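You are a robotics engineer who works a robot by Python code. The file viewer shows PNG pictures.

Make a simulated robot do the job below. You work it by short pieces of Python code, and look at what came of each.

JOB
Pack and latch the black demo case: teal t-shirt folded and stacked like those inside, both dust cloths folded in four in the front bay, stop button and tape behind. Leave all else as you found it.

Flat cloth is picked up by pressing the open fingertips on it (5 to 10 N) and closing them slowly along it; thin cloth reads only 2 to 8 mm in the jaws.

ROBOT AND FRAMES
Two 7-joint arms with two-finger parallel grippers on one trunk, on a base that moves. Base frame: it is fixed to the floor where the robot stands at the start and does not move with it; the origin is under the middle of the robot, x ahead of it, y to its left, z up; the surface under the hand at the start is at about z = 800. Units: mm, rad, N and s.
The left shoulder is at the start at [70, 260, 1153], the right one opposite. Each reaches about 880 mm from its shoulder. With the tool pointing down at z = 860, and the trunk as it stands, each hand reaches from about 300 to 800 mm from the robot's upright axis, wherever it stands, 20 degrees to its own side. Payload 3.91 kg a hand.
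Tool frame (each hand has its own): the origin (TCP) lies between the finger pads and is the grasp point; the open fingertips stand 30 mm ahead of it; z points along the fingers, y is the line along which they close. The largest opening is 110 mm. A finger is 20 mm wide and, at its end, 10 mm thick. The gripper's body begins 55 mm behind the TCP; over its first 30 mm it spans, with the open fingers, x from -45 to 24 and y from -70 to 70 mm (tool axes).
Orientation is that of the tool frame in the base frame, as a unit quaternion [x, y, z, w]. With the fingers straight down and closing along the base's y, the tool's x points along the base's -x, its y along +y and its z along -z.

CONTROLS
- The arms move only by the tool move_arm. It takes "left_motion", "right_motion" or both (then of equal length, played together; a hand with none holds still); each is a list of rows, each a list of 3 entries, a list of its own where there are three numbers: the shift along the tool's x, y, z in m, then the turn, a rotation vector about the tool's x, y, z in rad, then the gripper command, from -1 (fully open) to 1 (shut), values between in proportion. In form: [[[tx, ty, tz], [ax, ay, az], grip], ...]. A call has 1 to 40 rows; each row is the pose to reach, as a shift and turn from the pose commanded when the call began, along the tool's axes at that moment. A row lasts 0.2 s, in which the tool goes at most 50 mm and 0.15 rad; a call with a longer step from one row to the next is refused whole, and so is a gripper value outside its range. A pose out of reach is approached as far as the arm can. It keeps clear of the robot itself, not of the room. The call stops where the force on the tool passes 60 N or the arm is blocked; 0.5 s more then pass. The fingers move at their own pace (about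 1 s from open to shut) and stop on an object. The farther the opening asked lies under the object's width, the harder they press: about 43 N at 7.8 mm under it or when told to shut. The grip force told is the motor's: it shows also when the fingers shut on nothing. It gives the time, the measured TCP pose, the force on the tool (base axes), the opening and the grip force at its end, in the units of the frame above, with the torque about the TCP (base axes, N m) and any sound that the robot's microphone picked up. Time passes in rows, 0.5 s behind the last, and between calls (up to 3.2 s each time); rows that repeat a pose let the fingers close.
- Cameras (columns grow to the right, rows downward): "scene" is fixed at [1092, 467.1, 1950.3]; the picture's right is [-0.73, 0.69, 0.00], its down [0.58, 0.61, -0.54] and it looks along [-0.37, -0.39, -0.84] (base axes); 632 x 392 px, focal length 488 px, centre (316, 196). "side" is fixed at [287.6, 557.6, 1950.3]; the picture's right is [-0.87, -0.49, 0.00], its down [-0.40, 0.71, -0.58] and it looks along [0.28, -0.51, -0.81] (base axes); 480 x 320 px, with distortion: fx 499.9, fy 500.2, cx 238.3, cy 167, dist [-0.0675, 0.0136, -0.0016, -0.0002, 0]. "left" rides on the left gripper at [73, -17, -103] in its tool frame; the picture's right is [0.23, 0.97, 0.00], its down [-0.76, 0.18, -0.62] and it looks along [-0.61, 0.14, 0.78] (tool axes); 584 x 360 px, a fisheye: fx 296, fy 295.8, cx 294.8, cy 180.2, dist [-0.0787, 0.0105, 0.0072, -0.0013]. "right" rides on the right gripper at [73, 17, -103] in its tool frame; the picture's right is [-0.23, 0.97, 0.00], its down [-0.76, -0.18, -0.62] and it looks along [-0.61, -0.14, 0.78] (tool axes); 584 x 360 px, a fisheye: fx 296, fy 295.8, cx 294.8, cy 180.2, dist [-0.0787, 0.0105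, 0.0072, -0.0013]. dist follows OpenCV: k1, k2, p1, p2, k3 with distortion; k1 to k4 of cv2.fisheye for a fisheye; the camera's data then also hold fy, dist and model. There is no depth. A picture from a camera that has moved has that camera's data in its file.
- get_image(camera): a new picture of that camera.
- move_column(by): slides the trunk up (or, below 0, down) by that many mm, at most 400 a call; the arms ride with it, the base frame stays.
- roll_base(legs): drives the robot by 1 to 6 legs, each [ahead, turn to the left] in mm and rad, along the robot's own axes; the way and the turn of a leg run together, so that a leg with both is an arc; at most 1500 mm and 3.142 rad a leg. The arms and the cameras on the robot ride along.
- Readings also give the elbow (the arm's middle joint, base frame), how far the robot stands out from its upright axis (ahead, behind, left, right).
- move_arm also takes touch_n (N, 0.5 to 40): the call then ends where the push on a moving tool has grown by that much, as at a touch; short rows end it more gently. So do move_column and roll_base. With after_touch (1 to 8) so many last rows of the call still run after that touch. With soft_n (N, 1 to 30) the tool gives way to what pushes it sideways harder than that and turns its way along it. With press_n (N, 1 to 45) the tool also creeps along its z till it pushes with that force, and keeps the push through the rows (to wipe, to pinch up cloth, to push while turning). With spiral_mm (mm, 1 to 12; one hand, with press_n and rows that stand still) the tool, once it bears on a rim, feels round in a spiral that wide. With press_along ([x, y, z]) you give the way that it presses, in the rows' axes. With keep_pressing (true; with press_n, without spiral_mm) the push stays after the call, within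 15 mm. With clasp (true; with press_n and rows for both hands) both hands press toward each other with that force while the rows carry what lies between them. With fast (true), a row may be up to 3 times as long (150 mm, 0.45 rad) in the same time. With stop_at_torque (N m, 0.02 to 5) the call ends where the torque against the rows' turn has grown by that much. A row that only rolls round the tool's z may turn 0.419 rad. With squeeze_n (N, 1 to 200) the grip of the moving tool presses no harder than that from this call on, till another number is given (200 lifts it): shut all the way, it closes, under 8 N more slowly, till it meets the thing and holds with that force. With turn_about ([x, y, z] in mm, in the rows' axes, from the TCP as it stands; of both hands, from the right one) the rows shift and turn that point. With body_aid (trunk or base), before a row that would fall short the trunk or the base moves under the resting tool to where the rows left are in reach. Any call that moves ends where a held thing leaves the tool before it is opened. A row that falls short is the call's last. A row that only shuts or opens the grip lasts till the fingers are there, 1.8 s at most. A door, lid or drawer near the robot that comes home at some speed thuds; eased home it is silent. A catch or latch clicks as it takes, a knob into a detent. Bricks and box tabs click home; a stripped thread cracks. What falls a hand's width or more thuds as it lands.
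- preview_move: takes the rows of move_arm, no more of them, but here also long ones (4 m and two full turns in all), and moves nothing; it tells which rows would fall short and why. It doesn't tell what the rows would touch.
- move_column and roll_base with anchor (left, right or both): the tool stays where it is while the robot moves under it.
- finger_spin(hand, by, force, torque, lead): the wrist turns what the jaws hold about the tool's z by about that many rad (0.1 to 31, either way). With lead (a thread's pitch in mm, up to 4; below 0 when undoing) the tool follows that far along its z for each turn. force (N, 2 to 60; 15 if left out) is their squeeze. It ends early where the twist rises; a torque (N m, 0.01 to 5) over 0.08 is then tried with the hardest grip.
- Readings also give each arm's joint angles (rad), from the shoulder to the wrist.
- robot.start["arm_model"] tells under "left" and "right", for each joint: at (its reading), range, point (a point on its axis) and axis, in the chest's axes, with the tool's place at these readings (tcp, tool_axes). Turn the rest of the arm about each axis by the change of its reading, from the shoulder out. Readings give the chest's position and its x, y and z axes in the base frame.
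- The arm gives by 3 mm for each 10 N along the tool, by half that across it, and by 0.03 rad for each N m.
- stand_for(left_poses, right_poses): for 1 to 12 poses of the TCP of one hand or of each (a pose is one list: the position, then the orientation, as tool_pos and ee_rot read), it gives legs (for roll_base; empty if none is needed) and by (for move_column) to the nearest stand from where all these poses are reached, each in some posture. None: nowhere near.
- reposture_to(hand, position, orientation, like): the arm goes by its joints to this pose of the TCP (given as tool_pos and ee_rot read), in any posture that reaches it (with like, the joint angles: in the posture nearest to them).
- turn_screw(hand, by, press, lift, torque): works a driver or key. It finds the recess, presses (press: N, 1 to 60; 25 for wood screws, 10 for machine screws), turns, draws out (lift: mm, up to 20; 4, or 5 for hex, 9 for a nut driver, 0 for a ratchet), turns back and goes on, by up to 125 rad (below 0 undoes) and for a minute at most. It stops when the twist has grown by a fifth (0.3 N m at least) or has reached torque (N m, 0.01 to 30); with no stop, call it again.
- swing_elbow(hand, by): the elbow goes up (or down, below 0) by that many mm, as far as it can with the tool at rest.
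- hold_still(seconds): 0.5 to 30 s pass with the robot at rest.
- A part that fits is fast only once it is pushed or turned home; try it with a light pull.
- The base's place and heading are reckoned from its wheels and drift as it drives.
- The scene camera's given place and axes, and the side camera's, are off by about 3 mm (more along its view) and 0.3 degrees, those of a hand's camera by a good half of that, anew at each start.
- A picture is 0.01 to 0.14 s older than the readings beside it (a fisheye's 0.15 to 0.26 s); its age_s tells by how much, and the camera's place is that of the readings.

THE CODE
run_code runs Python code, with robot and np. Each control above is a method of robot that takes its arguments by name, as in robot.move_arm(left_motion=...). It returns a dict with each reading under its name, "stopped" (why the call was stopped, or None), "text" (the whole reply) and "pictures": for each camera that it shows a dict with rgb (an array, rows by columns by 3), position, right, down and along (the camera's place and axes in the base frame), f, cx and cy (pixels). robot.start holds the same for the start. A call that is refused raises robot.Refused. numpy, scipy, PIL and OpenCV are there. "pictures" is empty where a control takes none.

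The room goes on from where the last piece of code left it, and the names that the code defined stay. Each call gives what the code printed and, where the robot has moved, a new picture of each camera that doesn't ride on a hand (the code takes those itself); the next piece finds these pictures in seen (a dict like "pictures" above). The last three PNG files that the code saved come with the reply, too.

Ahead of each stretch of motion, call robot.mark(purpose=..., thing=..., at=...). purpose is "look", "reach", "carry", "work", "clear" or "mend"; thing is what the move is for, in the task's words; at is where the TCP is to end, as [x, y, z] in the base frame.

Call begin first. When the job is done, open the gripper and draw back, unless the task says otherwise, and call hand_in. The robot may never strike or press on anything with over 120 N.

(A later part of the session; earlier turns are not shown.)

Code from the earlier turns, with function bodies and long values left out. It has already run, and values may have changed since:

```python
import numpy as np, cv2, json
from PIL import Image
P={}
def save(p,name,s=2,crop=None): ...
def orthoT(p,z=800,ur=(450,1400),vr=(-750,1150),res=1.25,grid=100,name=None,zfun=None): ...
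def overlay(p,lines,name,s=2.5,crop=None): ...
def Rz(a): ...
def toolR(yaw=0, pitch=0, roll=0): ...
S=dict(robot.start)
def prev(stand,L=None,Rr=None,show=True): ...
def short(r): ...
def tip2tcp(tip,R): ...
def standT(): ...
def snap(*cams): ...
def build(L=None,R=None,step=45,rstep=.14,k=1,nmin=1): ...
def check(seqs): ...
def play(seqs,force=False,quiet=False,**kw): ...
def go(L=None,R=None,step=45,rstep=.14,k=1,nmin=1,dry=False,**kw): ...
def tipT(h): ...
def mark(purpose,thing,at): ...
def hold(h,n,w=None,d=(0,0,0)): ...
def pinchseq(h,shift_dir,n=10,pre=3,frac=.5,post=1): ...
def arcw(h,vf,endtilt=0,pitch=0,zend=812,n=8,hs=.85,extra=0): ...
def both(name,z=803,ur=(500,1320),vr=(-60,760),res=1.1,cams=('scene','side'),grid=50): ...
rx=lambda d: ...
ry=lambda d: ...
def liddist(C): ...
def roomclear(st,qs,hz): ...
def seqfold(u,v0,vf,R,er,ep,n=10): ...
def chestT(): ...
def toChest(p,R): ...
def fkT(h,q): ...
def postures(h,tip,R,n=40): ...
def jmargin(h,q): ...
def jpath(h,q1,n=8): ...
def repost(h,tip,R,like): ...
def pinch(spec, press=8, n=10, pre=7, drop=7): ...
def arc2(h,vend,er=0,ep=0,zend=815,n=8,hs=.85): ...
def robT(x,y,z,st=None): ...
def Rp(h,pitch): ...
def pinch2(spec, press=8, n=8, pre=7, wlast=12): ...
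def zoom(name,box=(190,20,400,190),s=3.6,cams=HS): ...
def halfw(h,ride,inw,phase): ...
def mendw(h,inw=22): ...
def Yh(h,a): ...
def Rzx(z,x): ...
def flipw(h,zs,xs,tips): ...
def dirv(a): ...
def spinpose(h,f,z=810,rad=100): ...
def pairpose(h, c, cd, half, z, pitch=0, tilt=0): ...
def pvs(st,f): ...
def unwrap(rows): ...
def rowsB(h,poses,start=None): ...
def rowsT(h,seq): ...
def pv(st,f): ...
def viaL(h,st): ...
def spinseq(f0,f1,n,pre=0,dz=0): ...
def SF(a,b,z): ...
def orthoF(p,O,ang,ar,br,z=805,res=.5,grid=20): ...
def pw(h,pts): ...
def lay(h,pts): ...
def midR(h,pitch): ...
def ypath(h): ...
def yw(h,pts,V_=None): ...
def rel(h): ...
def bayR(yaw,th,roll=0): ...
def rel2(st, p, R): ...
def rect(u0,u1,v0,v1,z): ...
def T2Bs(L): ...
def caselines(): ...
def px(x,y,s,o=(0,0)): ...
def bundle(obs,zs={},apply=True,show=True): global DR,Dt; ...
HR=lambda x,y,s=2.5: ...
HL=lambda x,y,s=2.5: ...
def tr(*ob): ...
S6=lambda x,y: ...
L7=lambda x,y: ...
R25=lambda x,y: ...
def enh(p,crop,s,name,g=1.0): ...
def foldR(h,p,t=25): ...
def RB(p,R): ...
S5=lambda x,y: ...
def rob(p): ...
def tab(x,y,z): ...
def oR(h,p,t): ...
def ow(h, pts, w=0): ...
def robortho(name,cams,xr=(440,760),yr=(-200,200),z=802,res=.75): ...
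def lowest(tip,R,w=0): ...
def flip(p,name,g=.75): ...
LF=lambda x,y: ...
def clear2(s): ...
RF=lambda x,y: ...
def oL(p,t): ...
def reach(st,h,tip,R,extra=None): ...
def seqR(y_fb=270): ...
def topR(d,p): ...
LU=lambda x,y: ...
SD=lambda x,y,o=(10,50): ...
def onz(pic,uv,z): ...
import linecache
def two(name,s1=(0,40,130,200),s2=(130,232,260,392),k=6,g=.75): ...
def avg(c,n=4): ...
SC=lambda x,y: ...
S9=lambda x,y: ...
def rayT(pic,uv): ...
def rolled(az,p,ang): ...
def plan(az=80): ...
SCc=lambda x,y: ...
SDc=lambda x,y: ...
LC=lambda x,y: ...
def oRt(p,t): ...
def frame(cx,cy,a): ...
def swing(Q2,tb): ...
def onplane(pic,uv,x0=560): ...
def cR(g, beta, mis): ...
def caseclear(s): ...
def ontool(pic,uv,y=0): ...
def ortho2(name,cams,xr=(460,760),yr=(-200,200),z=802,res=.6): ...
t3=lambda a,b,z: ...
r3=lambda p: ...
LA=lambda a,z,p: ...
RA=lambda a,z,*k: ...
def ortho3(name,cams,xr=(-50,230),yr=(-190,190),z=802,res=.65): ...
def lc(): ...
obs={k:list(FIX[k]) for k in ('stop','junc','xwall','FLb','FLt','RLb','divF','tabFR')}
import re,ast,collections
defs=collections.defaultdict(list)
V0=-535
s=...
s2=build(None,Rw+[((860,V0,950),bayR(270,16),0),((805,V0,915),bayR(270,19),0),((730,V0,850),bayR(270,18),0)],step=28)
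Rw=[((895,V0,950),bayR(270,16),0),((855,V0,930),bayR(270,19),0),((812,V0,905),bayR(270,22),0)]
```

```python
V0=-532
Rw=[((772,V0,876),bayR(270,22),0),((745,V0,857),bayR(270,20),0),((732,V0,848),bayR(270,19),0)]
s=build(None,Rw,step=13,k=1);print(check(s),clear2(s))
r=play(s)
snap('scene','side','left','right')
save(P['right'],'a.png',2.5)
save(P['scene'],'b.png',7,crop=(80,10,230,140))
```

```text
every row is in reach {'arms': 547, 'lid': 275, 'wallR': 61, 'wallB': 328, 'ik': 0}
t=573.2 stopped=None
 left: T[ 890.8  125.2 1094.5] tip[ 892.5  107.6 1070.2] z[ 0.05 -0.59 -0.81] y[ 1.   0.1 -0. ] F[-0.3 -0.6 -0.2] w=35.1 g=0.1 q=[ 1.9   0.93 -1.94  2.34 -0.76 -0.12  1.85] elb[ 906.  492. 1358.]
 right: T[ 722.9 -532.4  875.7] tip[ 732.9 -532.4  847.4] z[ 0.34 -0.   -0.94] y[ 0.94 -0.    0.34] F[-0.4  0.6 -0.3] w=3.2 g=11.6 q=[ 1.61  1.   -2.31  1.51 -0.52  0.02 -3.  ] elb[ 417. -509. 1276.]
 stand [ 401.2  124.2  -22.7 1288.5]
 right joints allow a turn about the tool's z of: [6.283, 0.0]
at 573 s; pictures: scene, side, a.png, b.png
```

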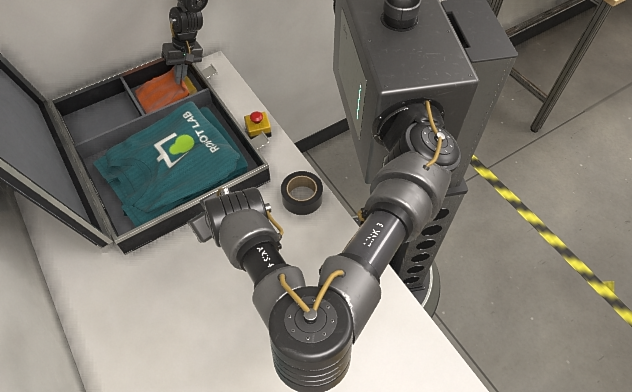

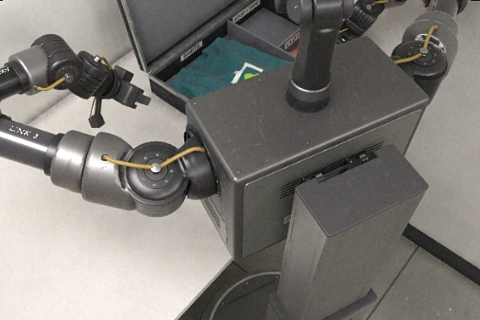

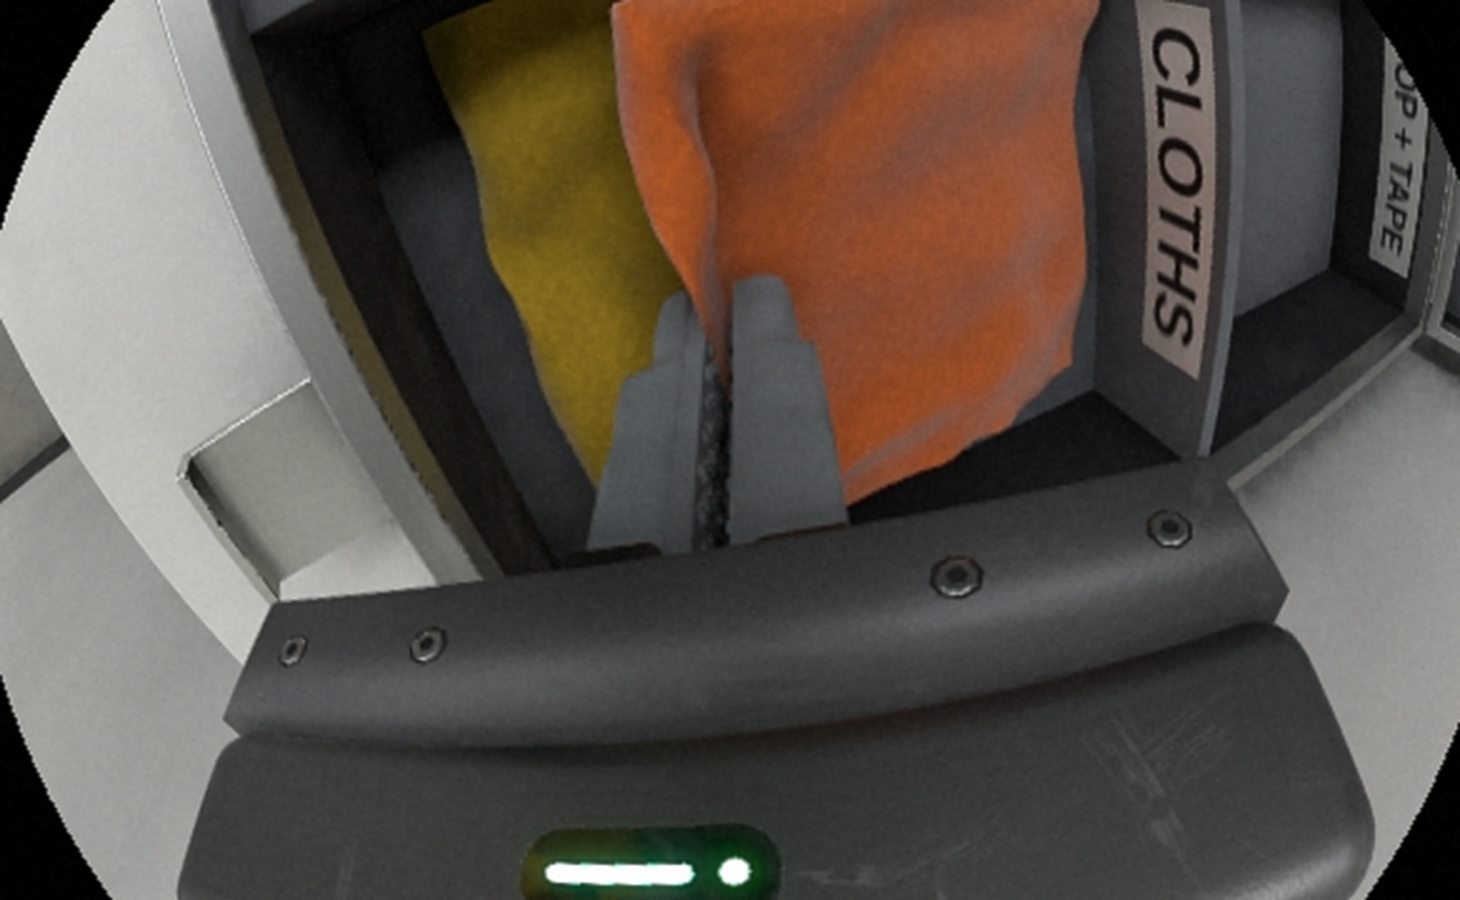

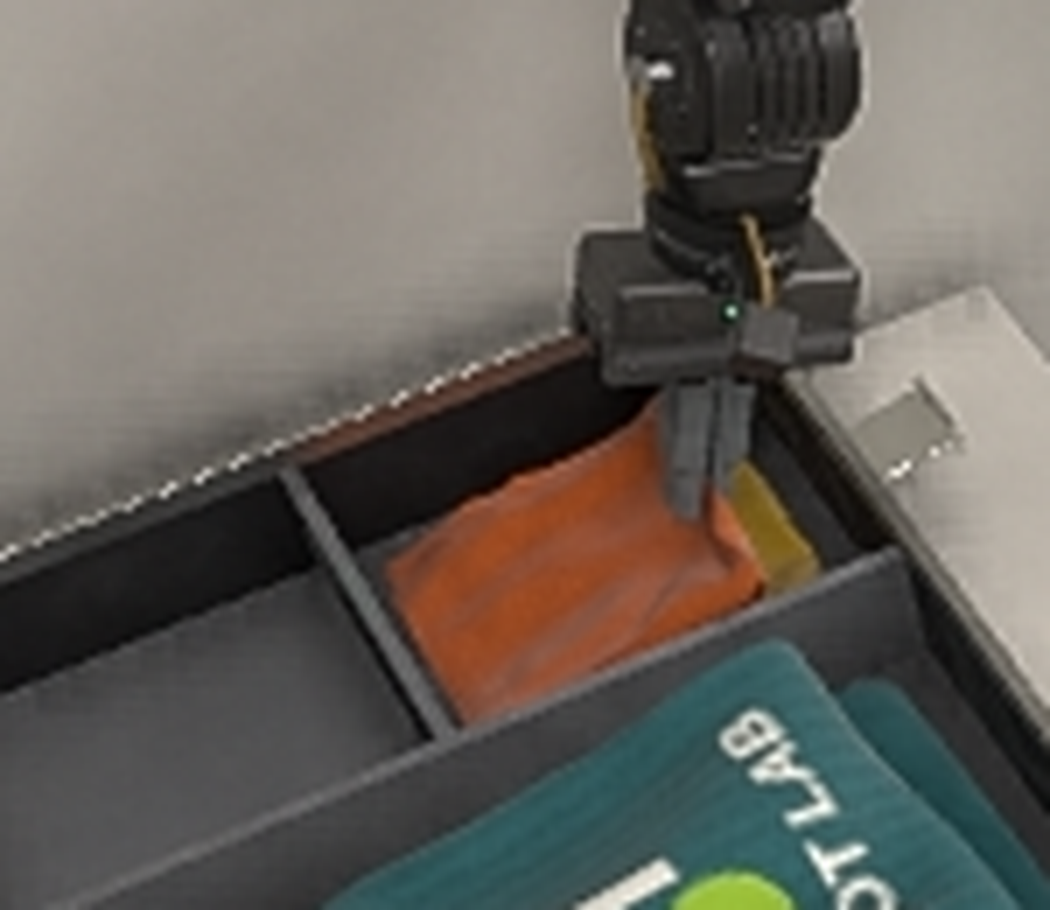

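```python
Rw=[((727,V0,849),bayR(269,18),24,60),((717,V0,876),bayR(268,15),32,50),((720,V0,925),bayR(266,10),42,55),((745,-520,990),bayR(258,3),50,90)]
mark('clear','orange dust cloth',(745,-520,1020))
s=build(None,Rw,step=22,k=1);print(check(s),clear2(s))
r=play(s)
snap('scene','side','left','right')
save(P['right'],'a.png',2.5)
save(P['scene'],'b.png',7,crop=(80,10,230,140))
orthoT(P['right'],z=835,ur=(650,910),vr=(-660,-420),res=.3,grid=50,name='c.png')
```

```text
every row is in reach {'arms': 537, 'lid': 285, 'wallR': 60, 'wallB': 328, 'ik': 0}
t=576.3 stopped=None
 left: T[ 891.   125.3 1094.4] tip[ 892.6  107.7 1070.1] z[ 0.05 -0.59 -0.81] y[ 1.   0.1 -0. ] F[-0.4 -0.6 -0.2] w=35.1 g=0.0 q=[ 1.9   0.93 -1.94  2.34 -0.76 -0.11  1.86] elb[ 905.  492. 1357.]
 right: T[ 744.7 -519.  1020. ] tip[ 746.2 -518.9  990. ] z[ 0.05  0.   -1.  ] y[ 0.98 -0.21  0.05] F[-0.4  0.2 -0.3] w=49.4 g=0.0 q=[ 1.91  0.84 -2.24  1.44 -1.14  0.26 -2.73] elb[ 472. -488. 1360.]
 stand [ 401.5  124.5  -22.7 1287.3]
 right joints allow a turn about the tool's z of: [5.76, -0.349]
at 576 s; pictures: scene, side, a.png, b.png, c.png
```

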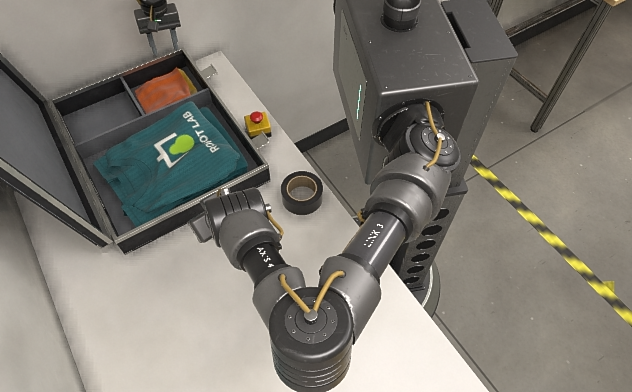

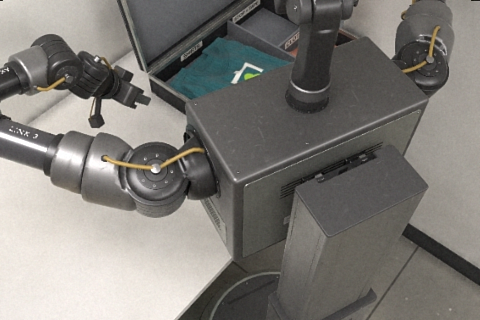

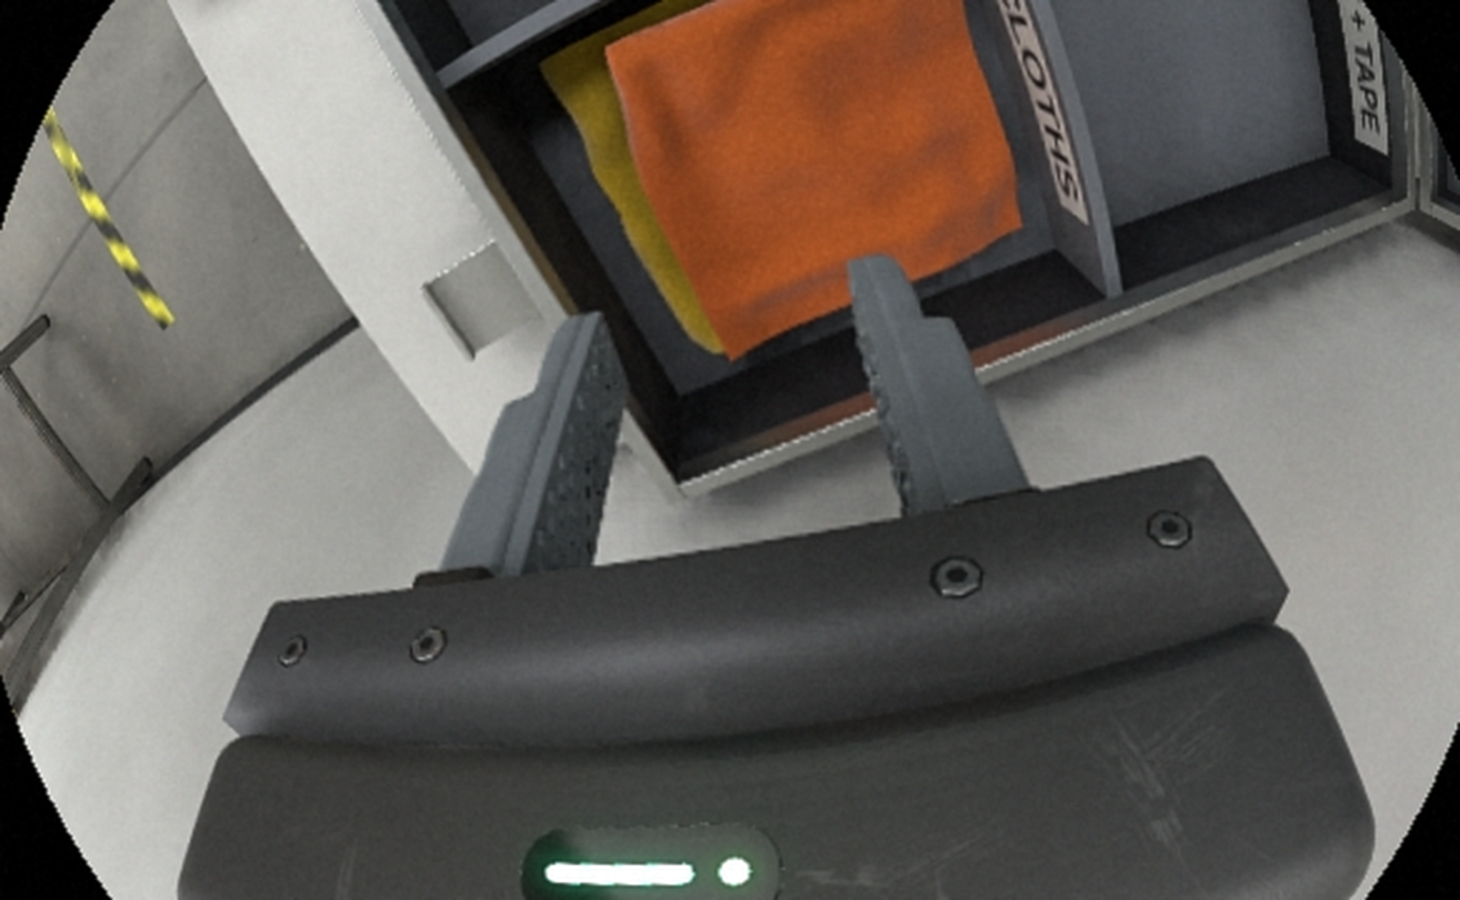

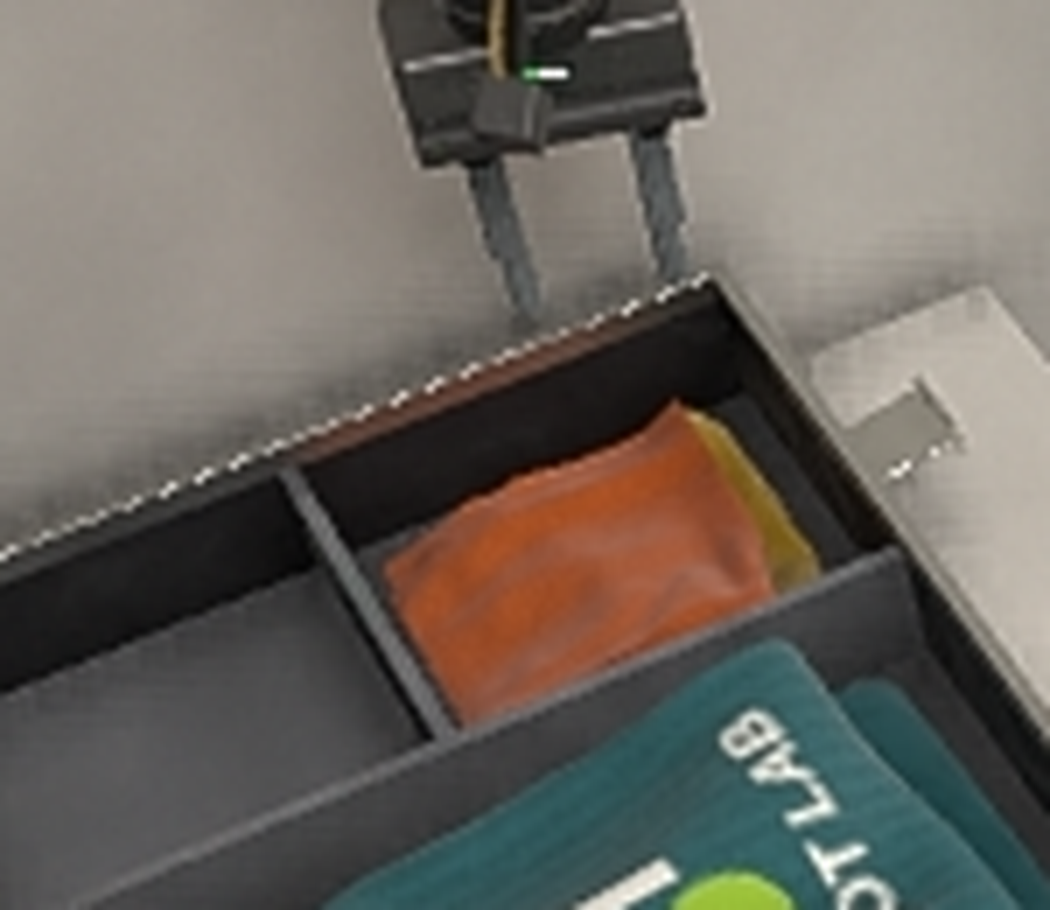

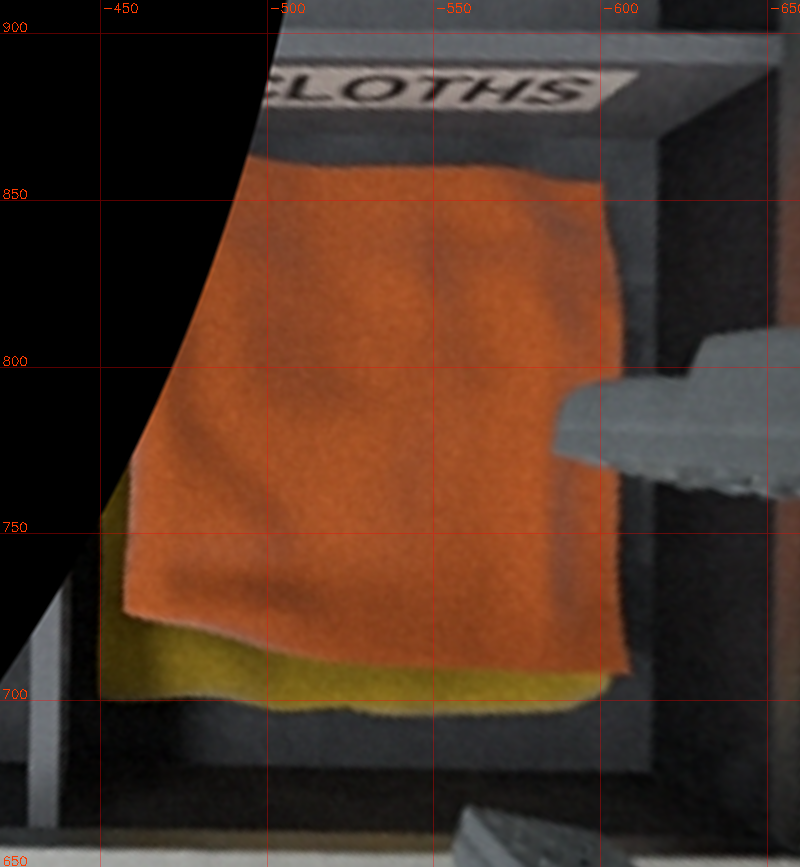

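```python
Image.fromarray(np.hstack([orthoT(p,z=845,ur=(540,700),vr=(-330,-140),res=.25,grid=20) for p in (P['scene'],obs['stop'][2][0])])).save('a.png')
for yaw in (255,165):
    for pl in [((945,-492,818),bayR(270 if yaw==255 else 180,0))]:
        seq=[((660,-350,990),toolR(yaw+2)),((605,-256,940),toolR(yaw)),((605,-256,815),toolR(yaw)),((615,-270,975),toolR(yaw)),((800,-420,990),pl[1]),((pl[0][0],pl[0][1],960),pl[1]),pl]
        rr=prev((*standT()[:3],0),None,[(tip2tcp(p,R),R) for p,R in seq],show=False);print(yaw,short(rr)[:400])
```

```text
255 right hand would fall short: row 6, 7 (row 6: joint 3, 7 at its end (1 is at the shoulder); short by 36.0 mm and 0.0 rad
165 right hand would fall short: row 6, 7 (row 6: joint 3 at its end (1 is at the shoulder); short by 35.0 mm and 0.0 rad
at 576 s; pictures: scene, side, a.png
```

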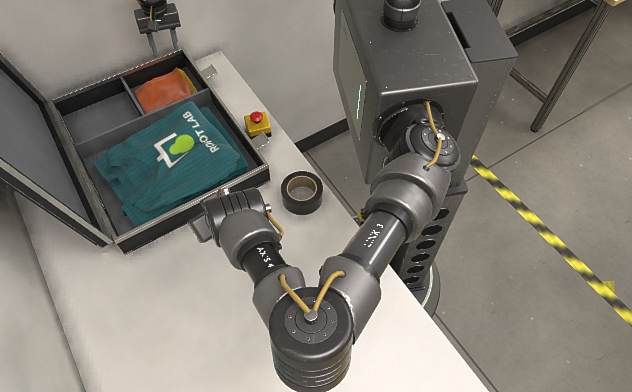

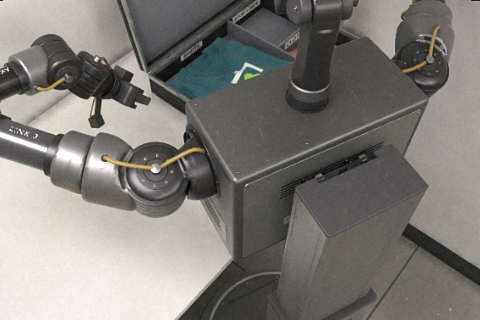

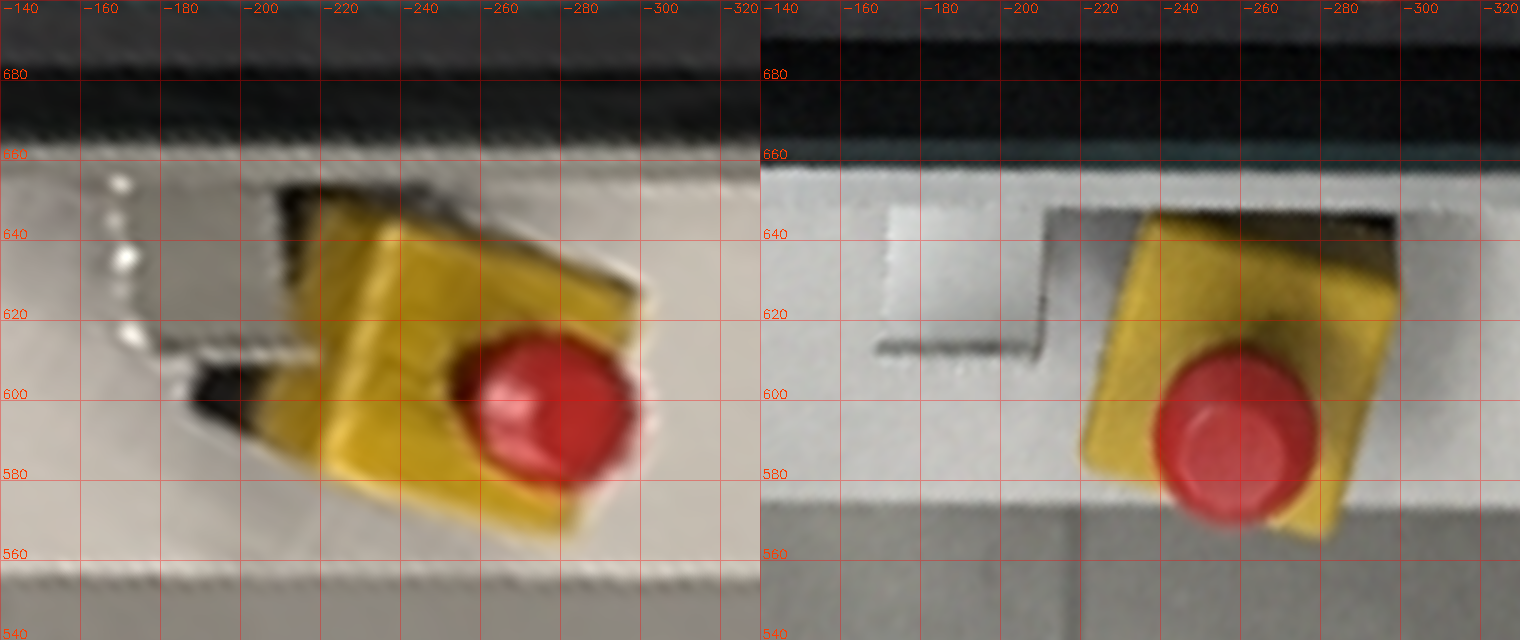

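```python
for pit in (18,24,28):
  for yb in (180,170):
    Rp=Rz(np.radians(-15))@ry(pit)@toolR(180);Rb=Rz(np.radians(yb-180))@ry(pit)@toolR(180)
    seq=[((660,-350,990),Rz(np.radians(30))@ry(pit/2)@toolR(180)),((575,-252,920),Rp),((600,-258,814),Rp),((595,-262,975),Rp),((780,-400,990),Rb),((926,-503,950),Rb),((926,-503,820),Rb)]
    rr=prev((*standT()[:3],0),None,[(tip2tcp(p,R),R) for p,R in seq],show=False);print(pit,yb,short(rr)[:300])
    Rw=[(p,R,80) for p,R in seq];s=build(None,Rw,step=45);print('   ',clear2(s))
```

```text
18 180 right hand would fall short: row 2, 3, 4, 5 (row 2: joint 3, 4 at its end (1 is at the shoulder); short by 78.0 mm and 0.401 rad
    {'arms': 405, 'lid': 127, 'wallR': 67, 'wallB': 308, 'ik': 59}
18 170 right hand would fall short: row 2, 3, 4, 5 (row 2: joint 3, 4 at its end (1 is at the shoulder); short by 78.0 mm and 0.401 rad
    {'arms': 405, 'lid': 131, 'wallR': 71, 'wallB': 311, 'ik': 59}
24 180 right hand would fall short: row 2, 3, 4, 5 (row 2: joint 3, 4 at its end (1 is at the shoulder); short by 88.0 mm and 0.454 rad
    {'arms': 415, 'lid': 144, 'wallR': 67, 'wallB': 325, 'ik': 70}
24 170 right hand would fall short: row 2, 3, 4, 5 (row 2: joint 3, 4 at its end (1 is at the shoulder); short by 88.0 mm and 0.454 rad
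    {'arms': 415, 'lid': 147, 'wallR': 67, 'wallB': 328, 'ik': 70}
28 180 right hand would fall short: row 2, 3, 4, 5 (row 2: joint 3, 4 at its end (1 is at the shoulder); short by 94.0 mm and 0.489 rad
    {'arms': 426, 'lid': 155, 'wallR': 66, 'wallB': 328, 'ik': 78}
28 170 right hand would fall short: row 2, 3, 4, 5 (row 2: joint 3, 4 at its end (1 is at the shoulder); short by 94.0 mm and 0.489 rad
    {'arms': 420, 'lid': 157, 'wallR': 66, 'wallB': 328, 'ik': 78}
at 576 s; pictures: scene, side
```

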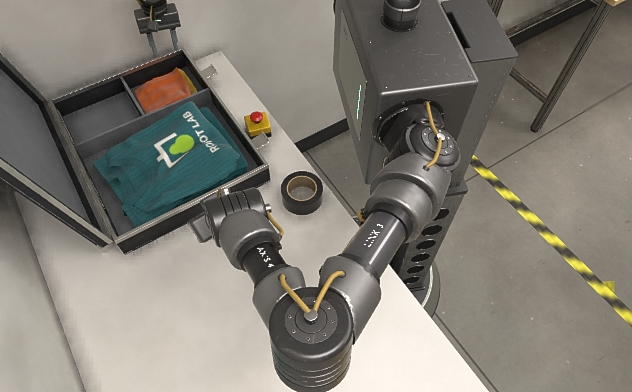

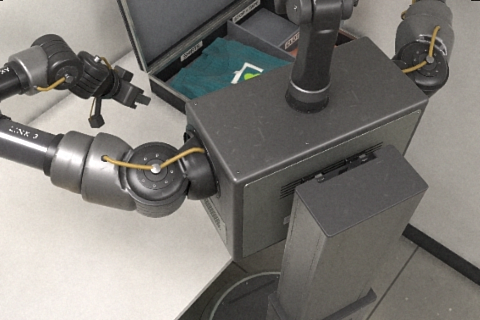

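```python
tl=lambda az,p:Rz(np.radians(az))@ry(p)@toolR(180)
print(S['trunk travel left (down, up)'],S['stands out'])
for pit in (18,22,26):
  for azb in (0,-10):
    Rp=tl(75,pit);Rb=tl(azb,pit);g=np.array([607,-252,815.]);zp=Rp[:,2]
    seq=[((650,-370,965),tl(76,pit*.7)),(g-90*zp,Rp),(g,Rp),(g+[-3,-8,100],Rp),((700,-350,945),tl(55,pit)),((850,-460,945),tl(15,pit)),((938,-503,920),Rb),((938,-503,821),Rb)]
    rr=prev((*standT()[:3],0),None,[(tip2tcp(p,R),R) for p,R in seq],show=False);print(pit,azb,short(rr)[:300])
    Rw=[(p,R,80) for p,R in seq];s=build(None,Rw,step=45);print('   ',clear2(s))
```

```text
[-798.0, 142.0] [620.0, 280.0, 620.0, 600.0]
18 0 every row is in reach
    {'arms': 395, 'lid': 116, 'wallR': 66, 'wallB': 296, 'ik': 0}
18 -10 every row is in reach
    {'arms': 396, 'lid': 119, 'wallR': 66, 'wallB': 299, 'ik': 0}
22 0 every row is in reach
    {'arms': 406, 'lid': 127, 'wallR': 65, 'wallB': 307, 'ik': 0}
22 -10 every row is in reach
    {'arms': 406, 'lid': 130, 'wallR': 65, 'wallB': 310, 'ik': 0}
26 0 every row is in reach
    {'arms': 416, 'lid': 138, 'wallR': 64, 'wallB': 318, 'ik': 0}
26 -10 every row is in reach
    {'arms': 416, 'lid': 141, 'wallR': 64, 'wallB': 321, 'ik': 0}
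at 576 s; pictures: scene, side
```

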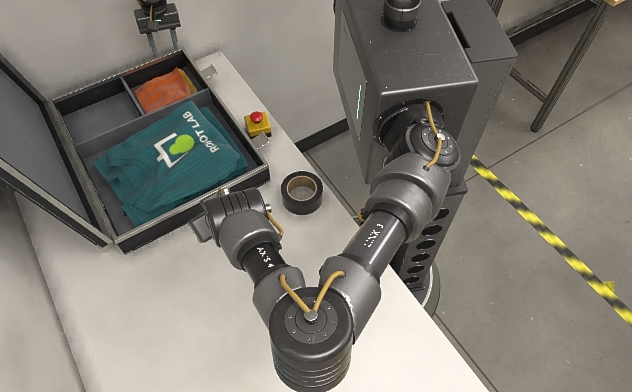

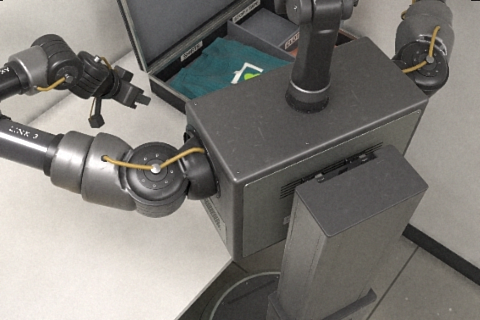

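```python
Rp=tl(75,18);zp=Rp[:,2];g=np.array([607,-252,818.])
Rw=[((650,-370,965),tl(76,12),78),(g-85*zp,Rp,80)]
s=build(None,Rw,step=35,k=2);print(check(s),clear2(s))
mark('reach','stop button',tip2tcp(g,Rp))
r=play(s)
snap('scene','side','left','right')
save(P['right'],'a.png',2.5)
Image.fromarray(np.hstack([orthoT(P['right'],z=z,ur=(540,700),vr=(-330,-140),res=.25,grid=20) for z in (845,879)])).save('b.png')
save(P['scene'],'c.png',8,crop=(200,60,310,190))
```

```text
every row is in reach {'arms': 414, 'lid': 285, 'wallR': 67, 'wallB': 328, 'ik': 0}
t=578.9 stopped=None
 left: T[ 891.   125.3 1094.4] tip[ 892.7  107.7 1070.2] z[ 0.06 -0.59 -0.81] y[ 1.   0.1 -0. ] F[-0.3 -0.5 -0.2] w=35.1 g=0.0 q=[ 1.89  0.93 -1.93  2.34 -0.76 -0.12  1.85] elb[ 906.  492. 1357.]
 right: T[ 596.5 -286.3  927.3] tip[ 598.9 -277.5  898.7] z[ 0.08  0.29 -0.95] y[ 0.97 -0.26  0.  ] F[-0.6 -0.2 -0.5] w=79.4 g=0.0 q=[ 1.61  1.08 -2.13  2.29 -0.89 -0.15 -2.2 ] elb[ 393. -514. 1279.]
 stand [ 401.4  124.5  -22.7 1288.5]
 right joints allow a turn about the tool's z of: [5.061, -0.698]
at 579 s; pictures: scene, side, a.png, b.png, c.png
```

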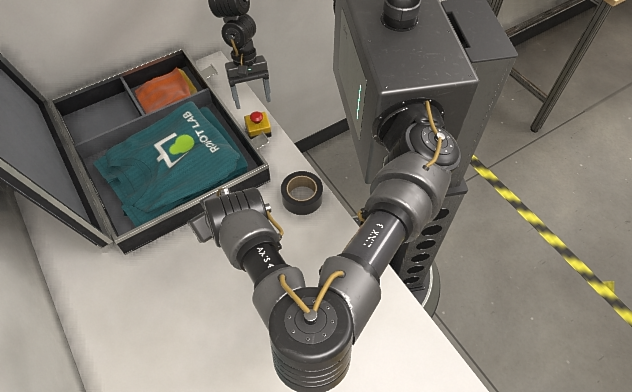

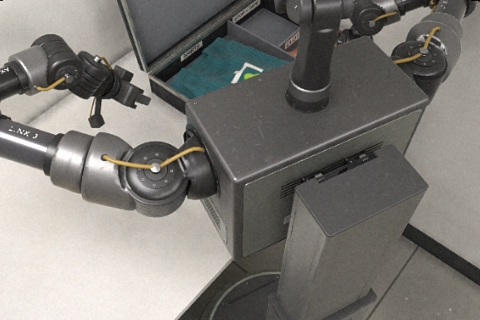

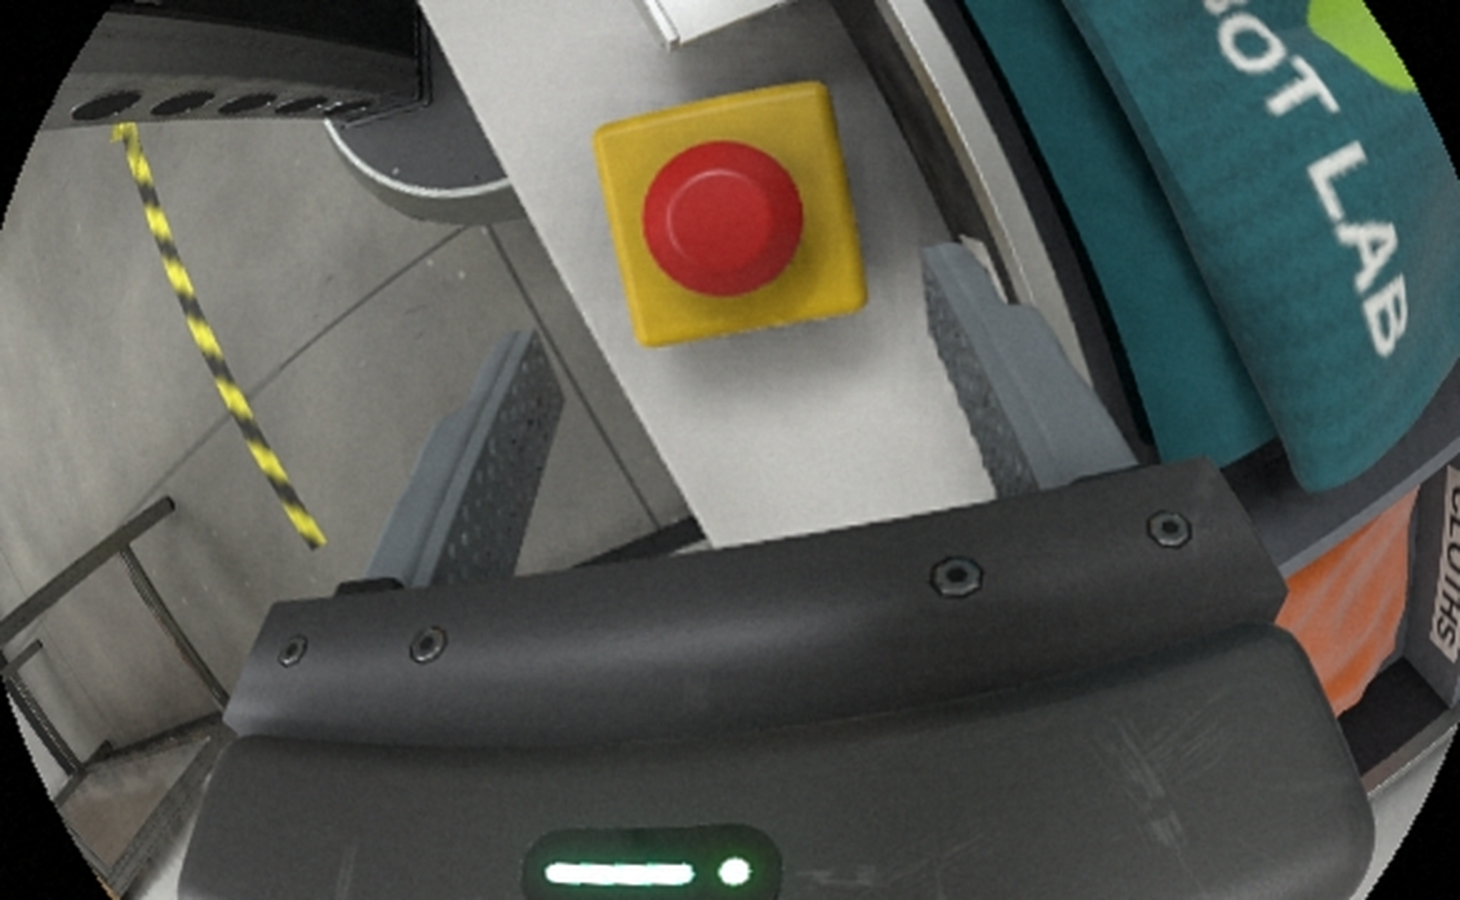

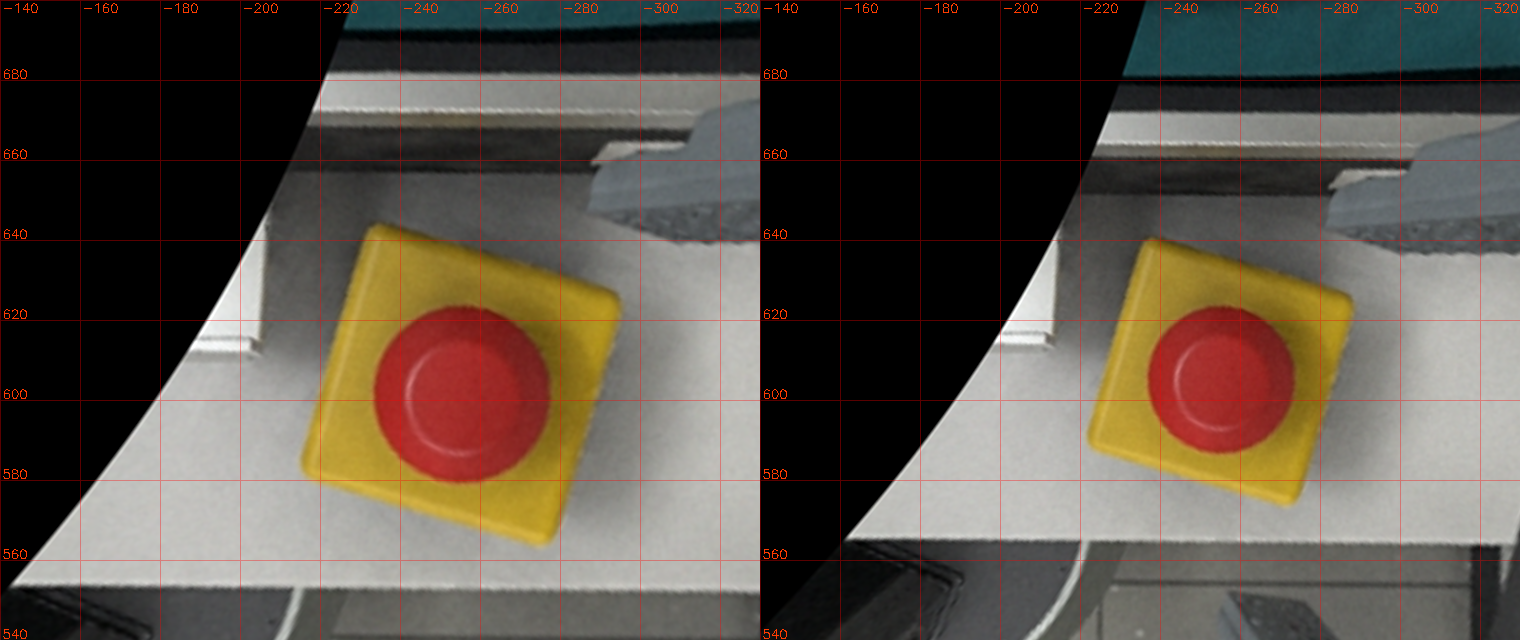

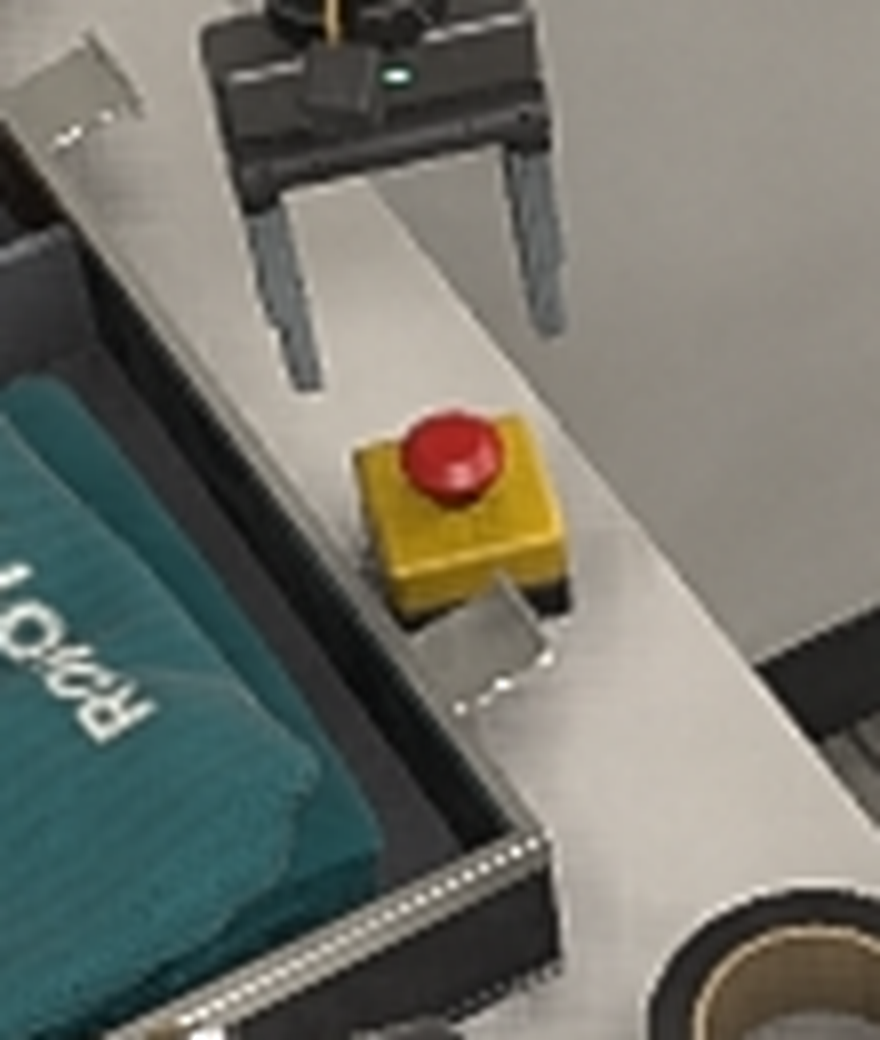

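```python
Rp=tl(74,18);zp=Rp[:,2];g=np.array([604.2,-251.2,819.])
Rw=[(g-50*zp,Rp,77),(g,Rp,76)]
s=build(None,Rw,step=20,k=1);s['right']+=[(s['right'][-1][0],Rp,0)]
r=play(s)
snap('scene','right')
save(P['right'],'a.png',2)
```

```text
t=581.3 stopped=None
 left: T[ 890.8  125.3 1094.6] tip[ 892.5  107.7 1070.4] z[ 0.06 -0.59 -0.81] y[ 1.   0.1 -0. ] F[-0.5 -0.5 -0.2] w=35.1 g=0.1 q=[ 1.89  0.93 -1.93  2.34 -0.76 -0.12  1.85] elb[ 906.  492. 1357.]
 right: T[ 601.8 -260.5  847.4] tip[ 604.3 -251.6  818.8] z[ 0.08  0.3  -0.95] y[ 0.96 -0.27 -0.  ] F[-1.2 -0.2  0.2] w=67.5 g=42.8 q=[ 1.38  0.96 -2.15  2.15 -0.7  -0.29 -2.28] elb[ 431. -502. 1225.]
 stand [ 401.1  124.4  -22.7 1288.5]
 right joints allow a turn about the tool's z of: [5.236, -0.698]
at 581 s; pictures: scene, side, a.png
```

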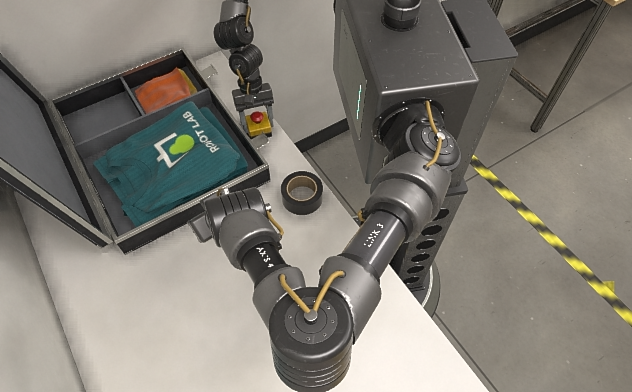

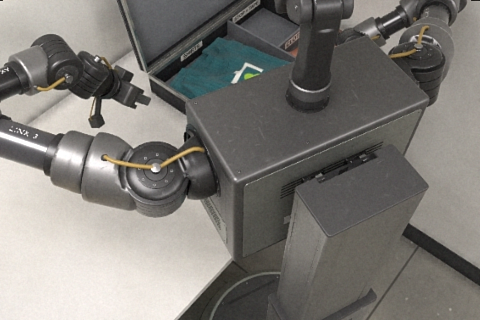

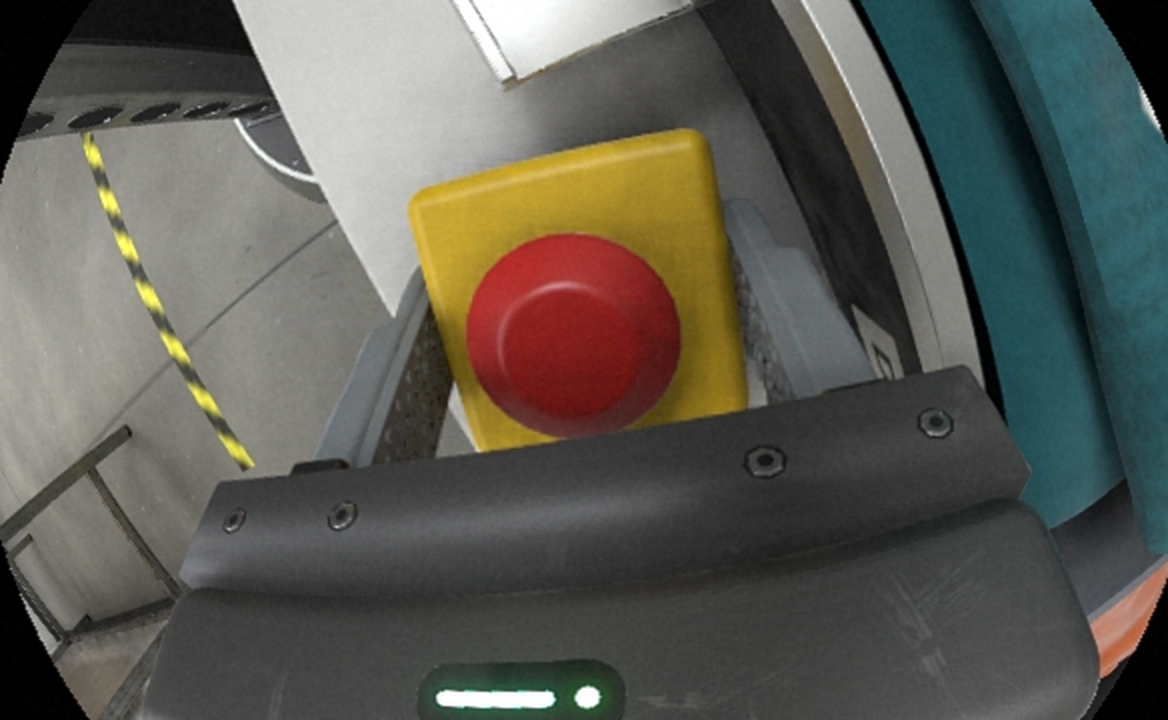

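```python
Rb=tl(0,18);gb=np.array([930,-502,826.])
Rw=[(g+[-4,-10,55],Rp,0),(g+[2,-25,105],Rp,0),((700,-345,945),tl(55,18),0),((850,-455,945),tl(17,18),0),((925,-499,925),Rb,0),(gb+[0,0,66],Rb,0)]
s=build(None,Rw,step=35,k=2);print(check(s),clear2(s))
mark('carry','stop button',tip2tcp(gb,Rb))
r=play(s)
snap('scene','side','left','right')
save(P['right'],'a.png',2.5)
save(P['scene'],'b.png',7,crop=(50,10,200,140))
Image.fromarray(np.hstack([orthoT(P['right'],z=z,ur=(860,1120),vr=(-660,-410),res=.35,grid=20) for z in (806,868)])).save('c.png')
```

```text
every row is in reach {'arms': 403, 'lid': 136, 'wallR': 67, 'wallB': 304, 'ik': 0}
t=586.0 stopped=None
 left: T[ 891.2  125.2 1094.4] tip[ 892.9  107.7 1070.1] z[ 0.05 -0.59 -0.81] y[ 1.   0.1 -0. ] F[-0.3 -0.7 -0.3] w=35.1 g=0.1 q=[ 1.89  0.93 -1.93  2.34 -0.76 -0.12  1.85] elb[ 906.  492. 1357.]
 right: T[ 920.7 -502.2  919.3] tip[ 930.1 -502.1  890.8] z[ 0.31  0.   -0.95] y[-0. -1. -0.] F[-1.1  0.7 -1.8] w=67.5 g=43.1 q=[ 1.48  0.49 -2.    0.76 -0.85  0.28 -1.53] elb[ 594. -421. 1246.]
 stand [ 401.6  124.4  -22.7 1288.8]
 right joints allow a turn about the tool's z of: [6.283, -1.92]
at 586 s; pictures: scene, side, a.png, b.png, c.png
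```

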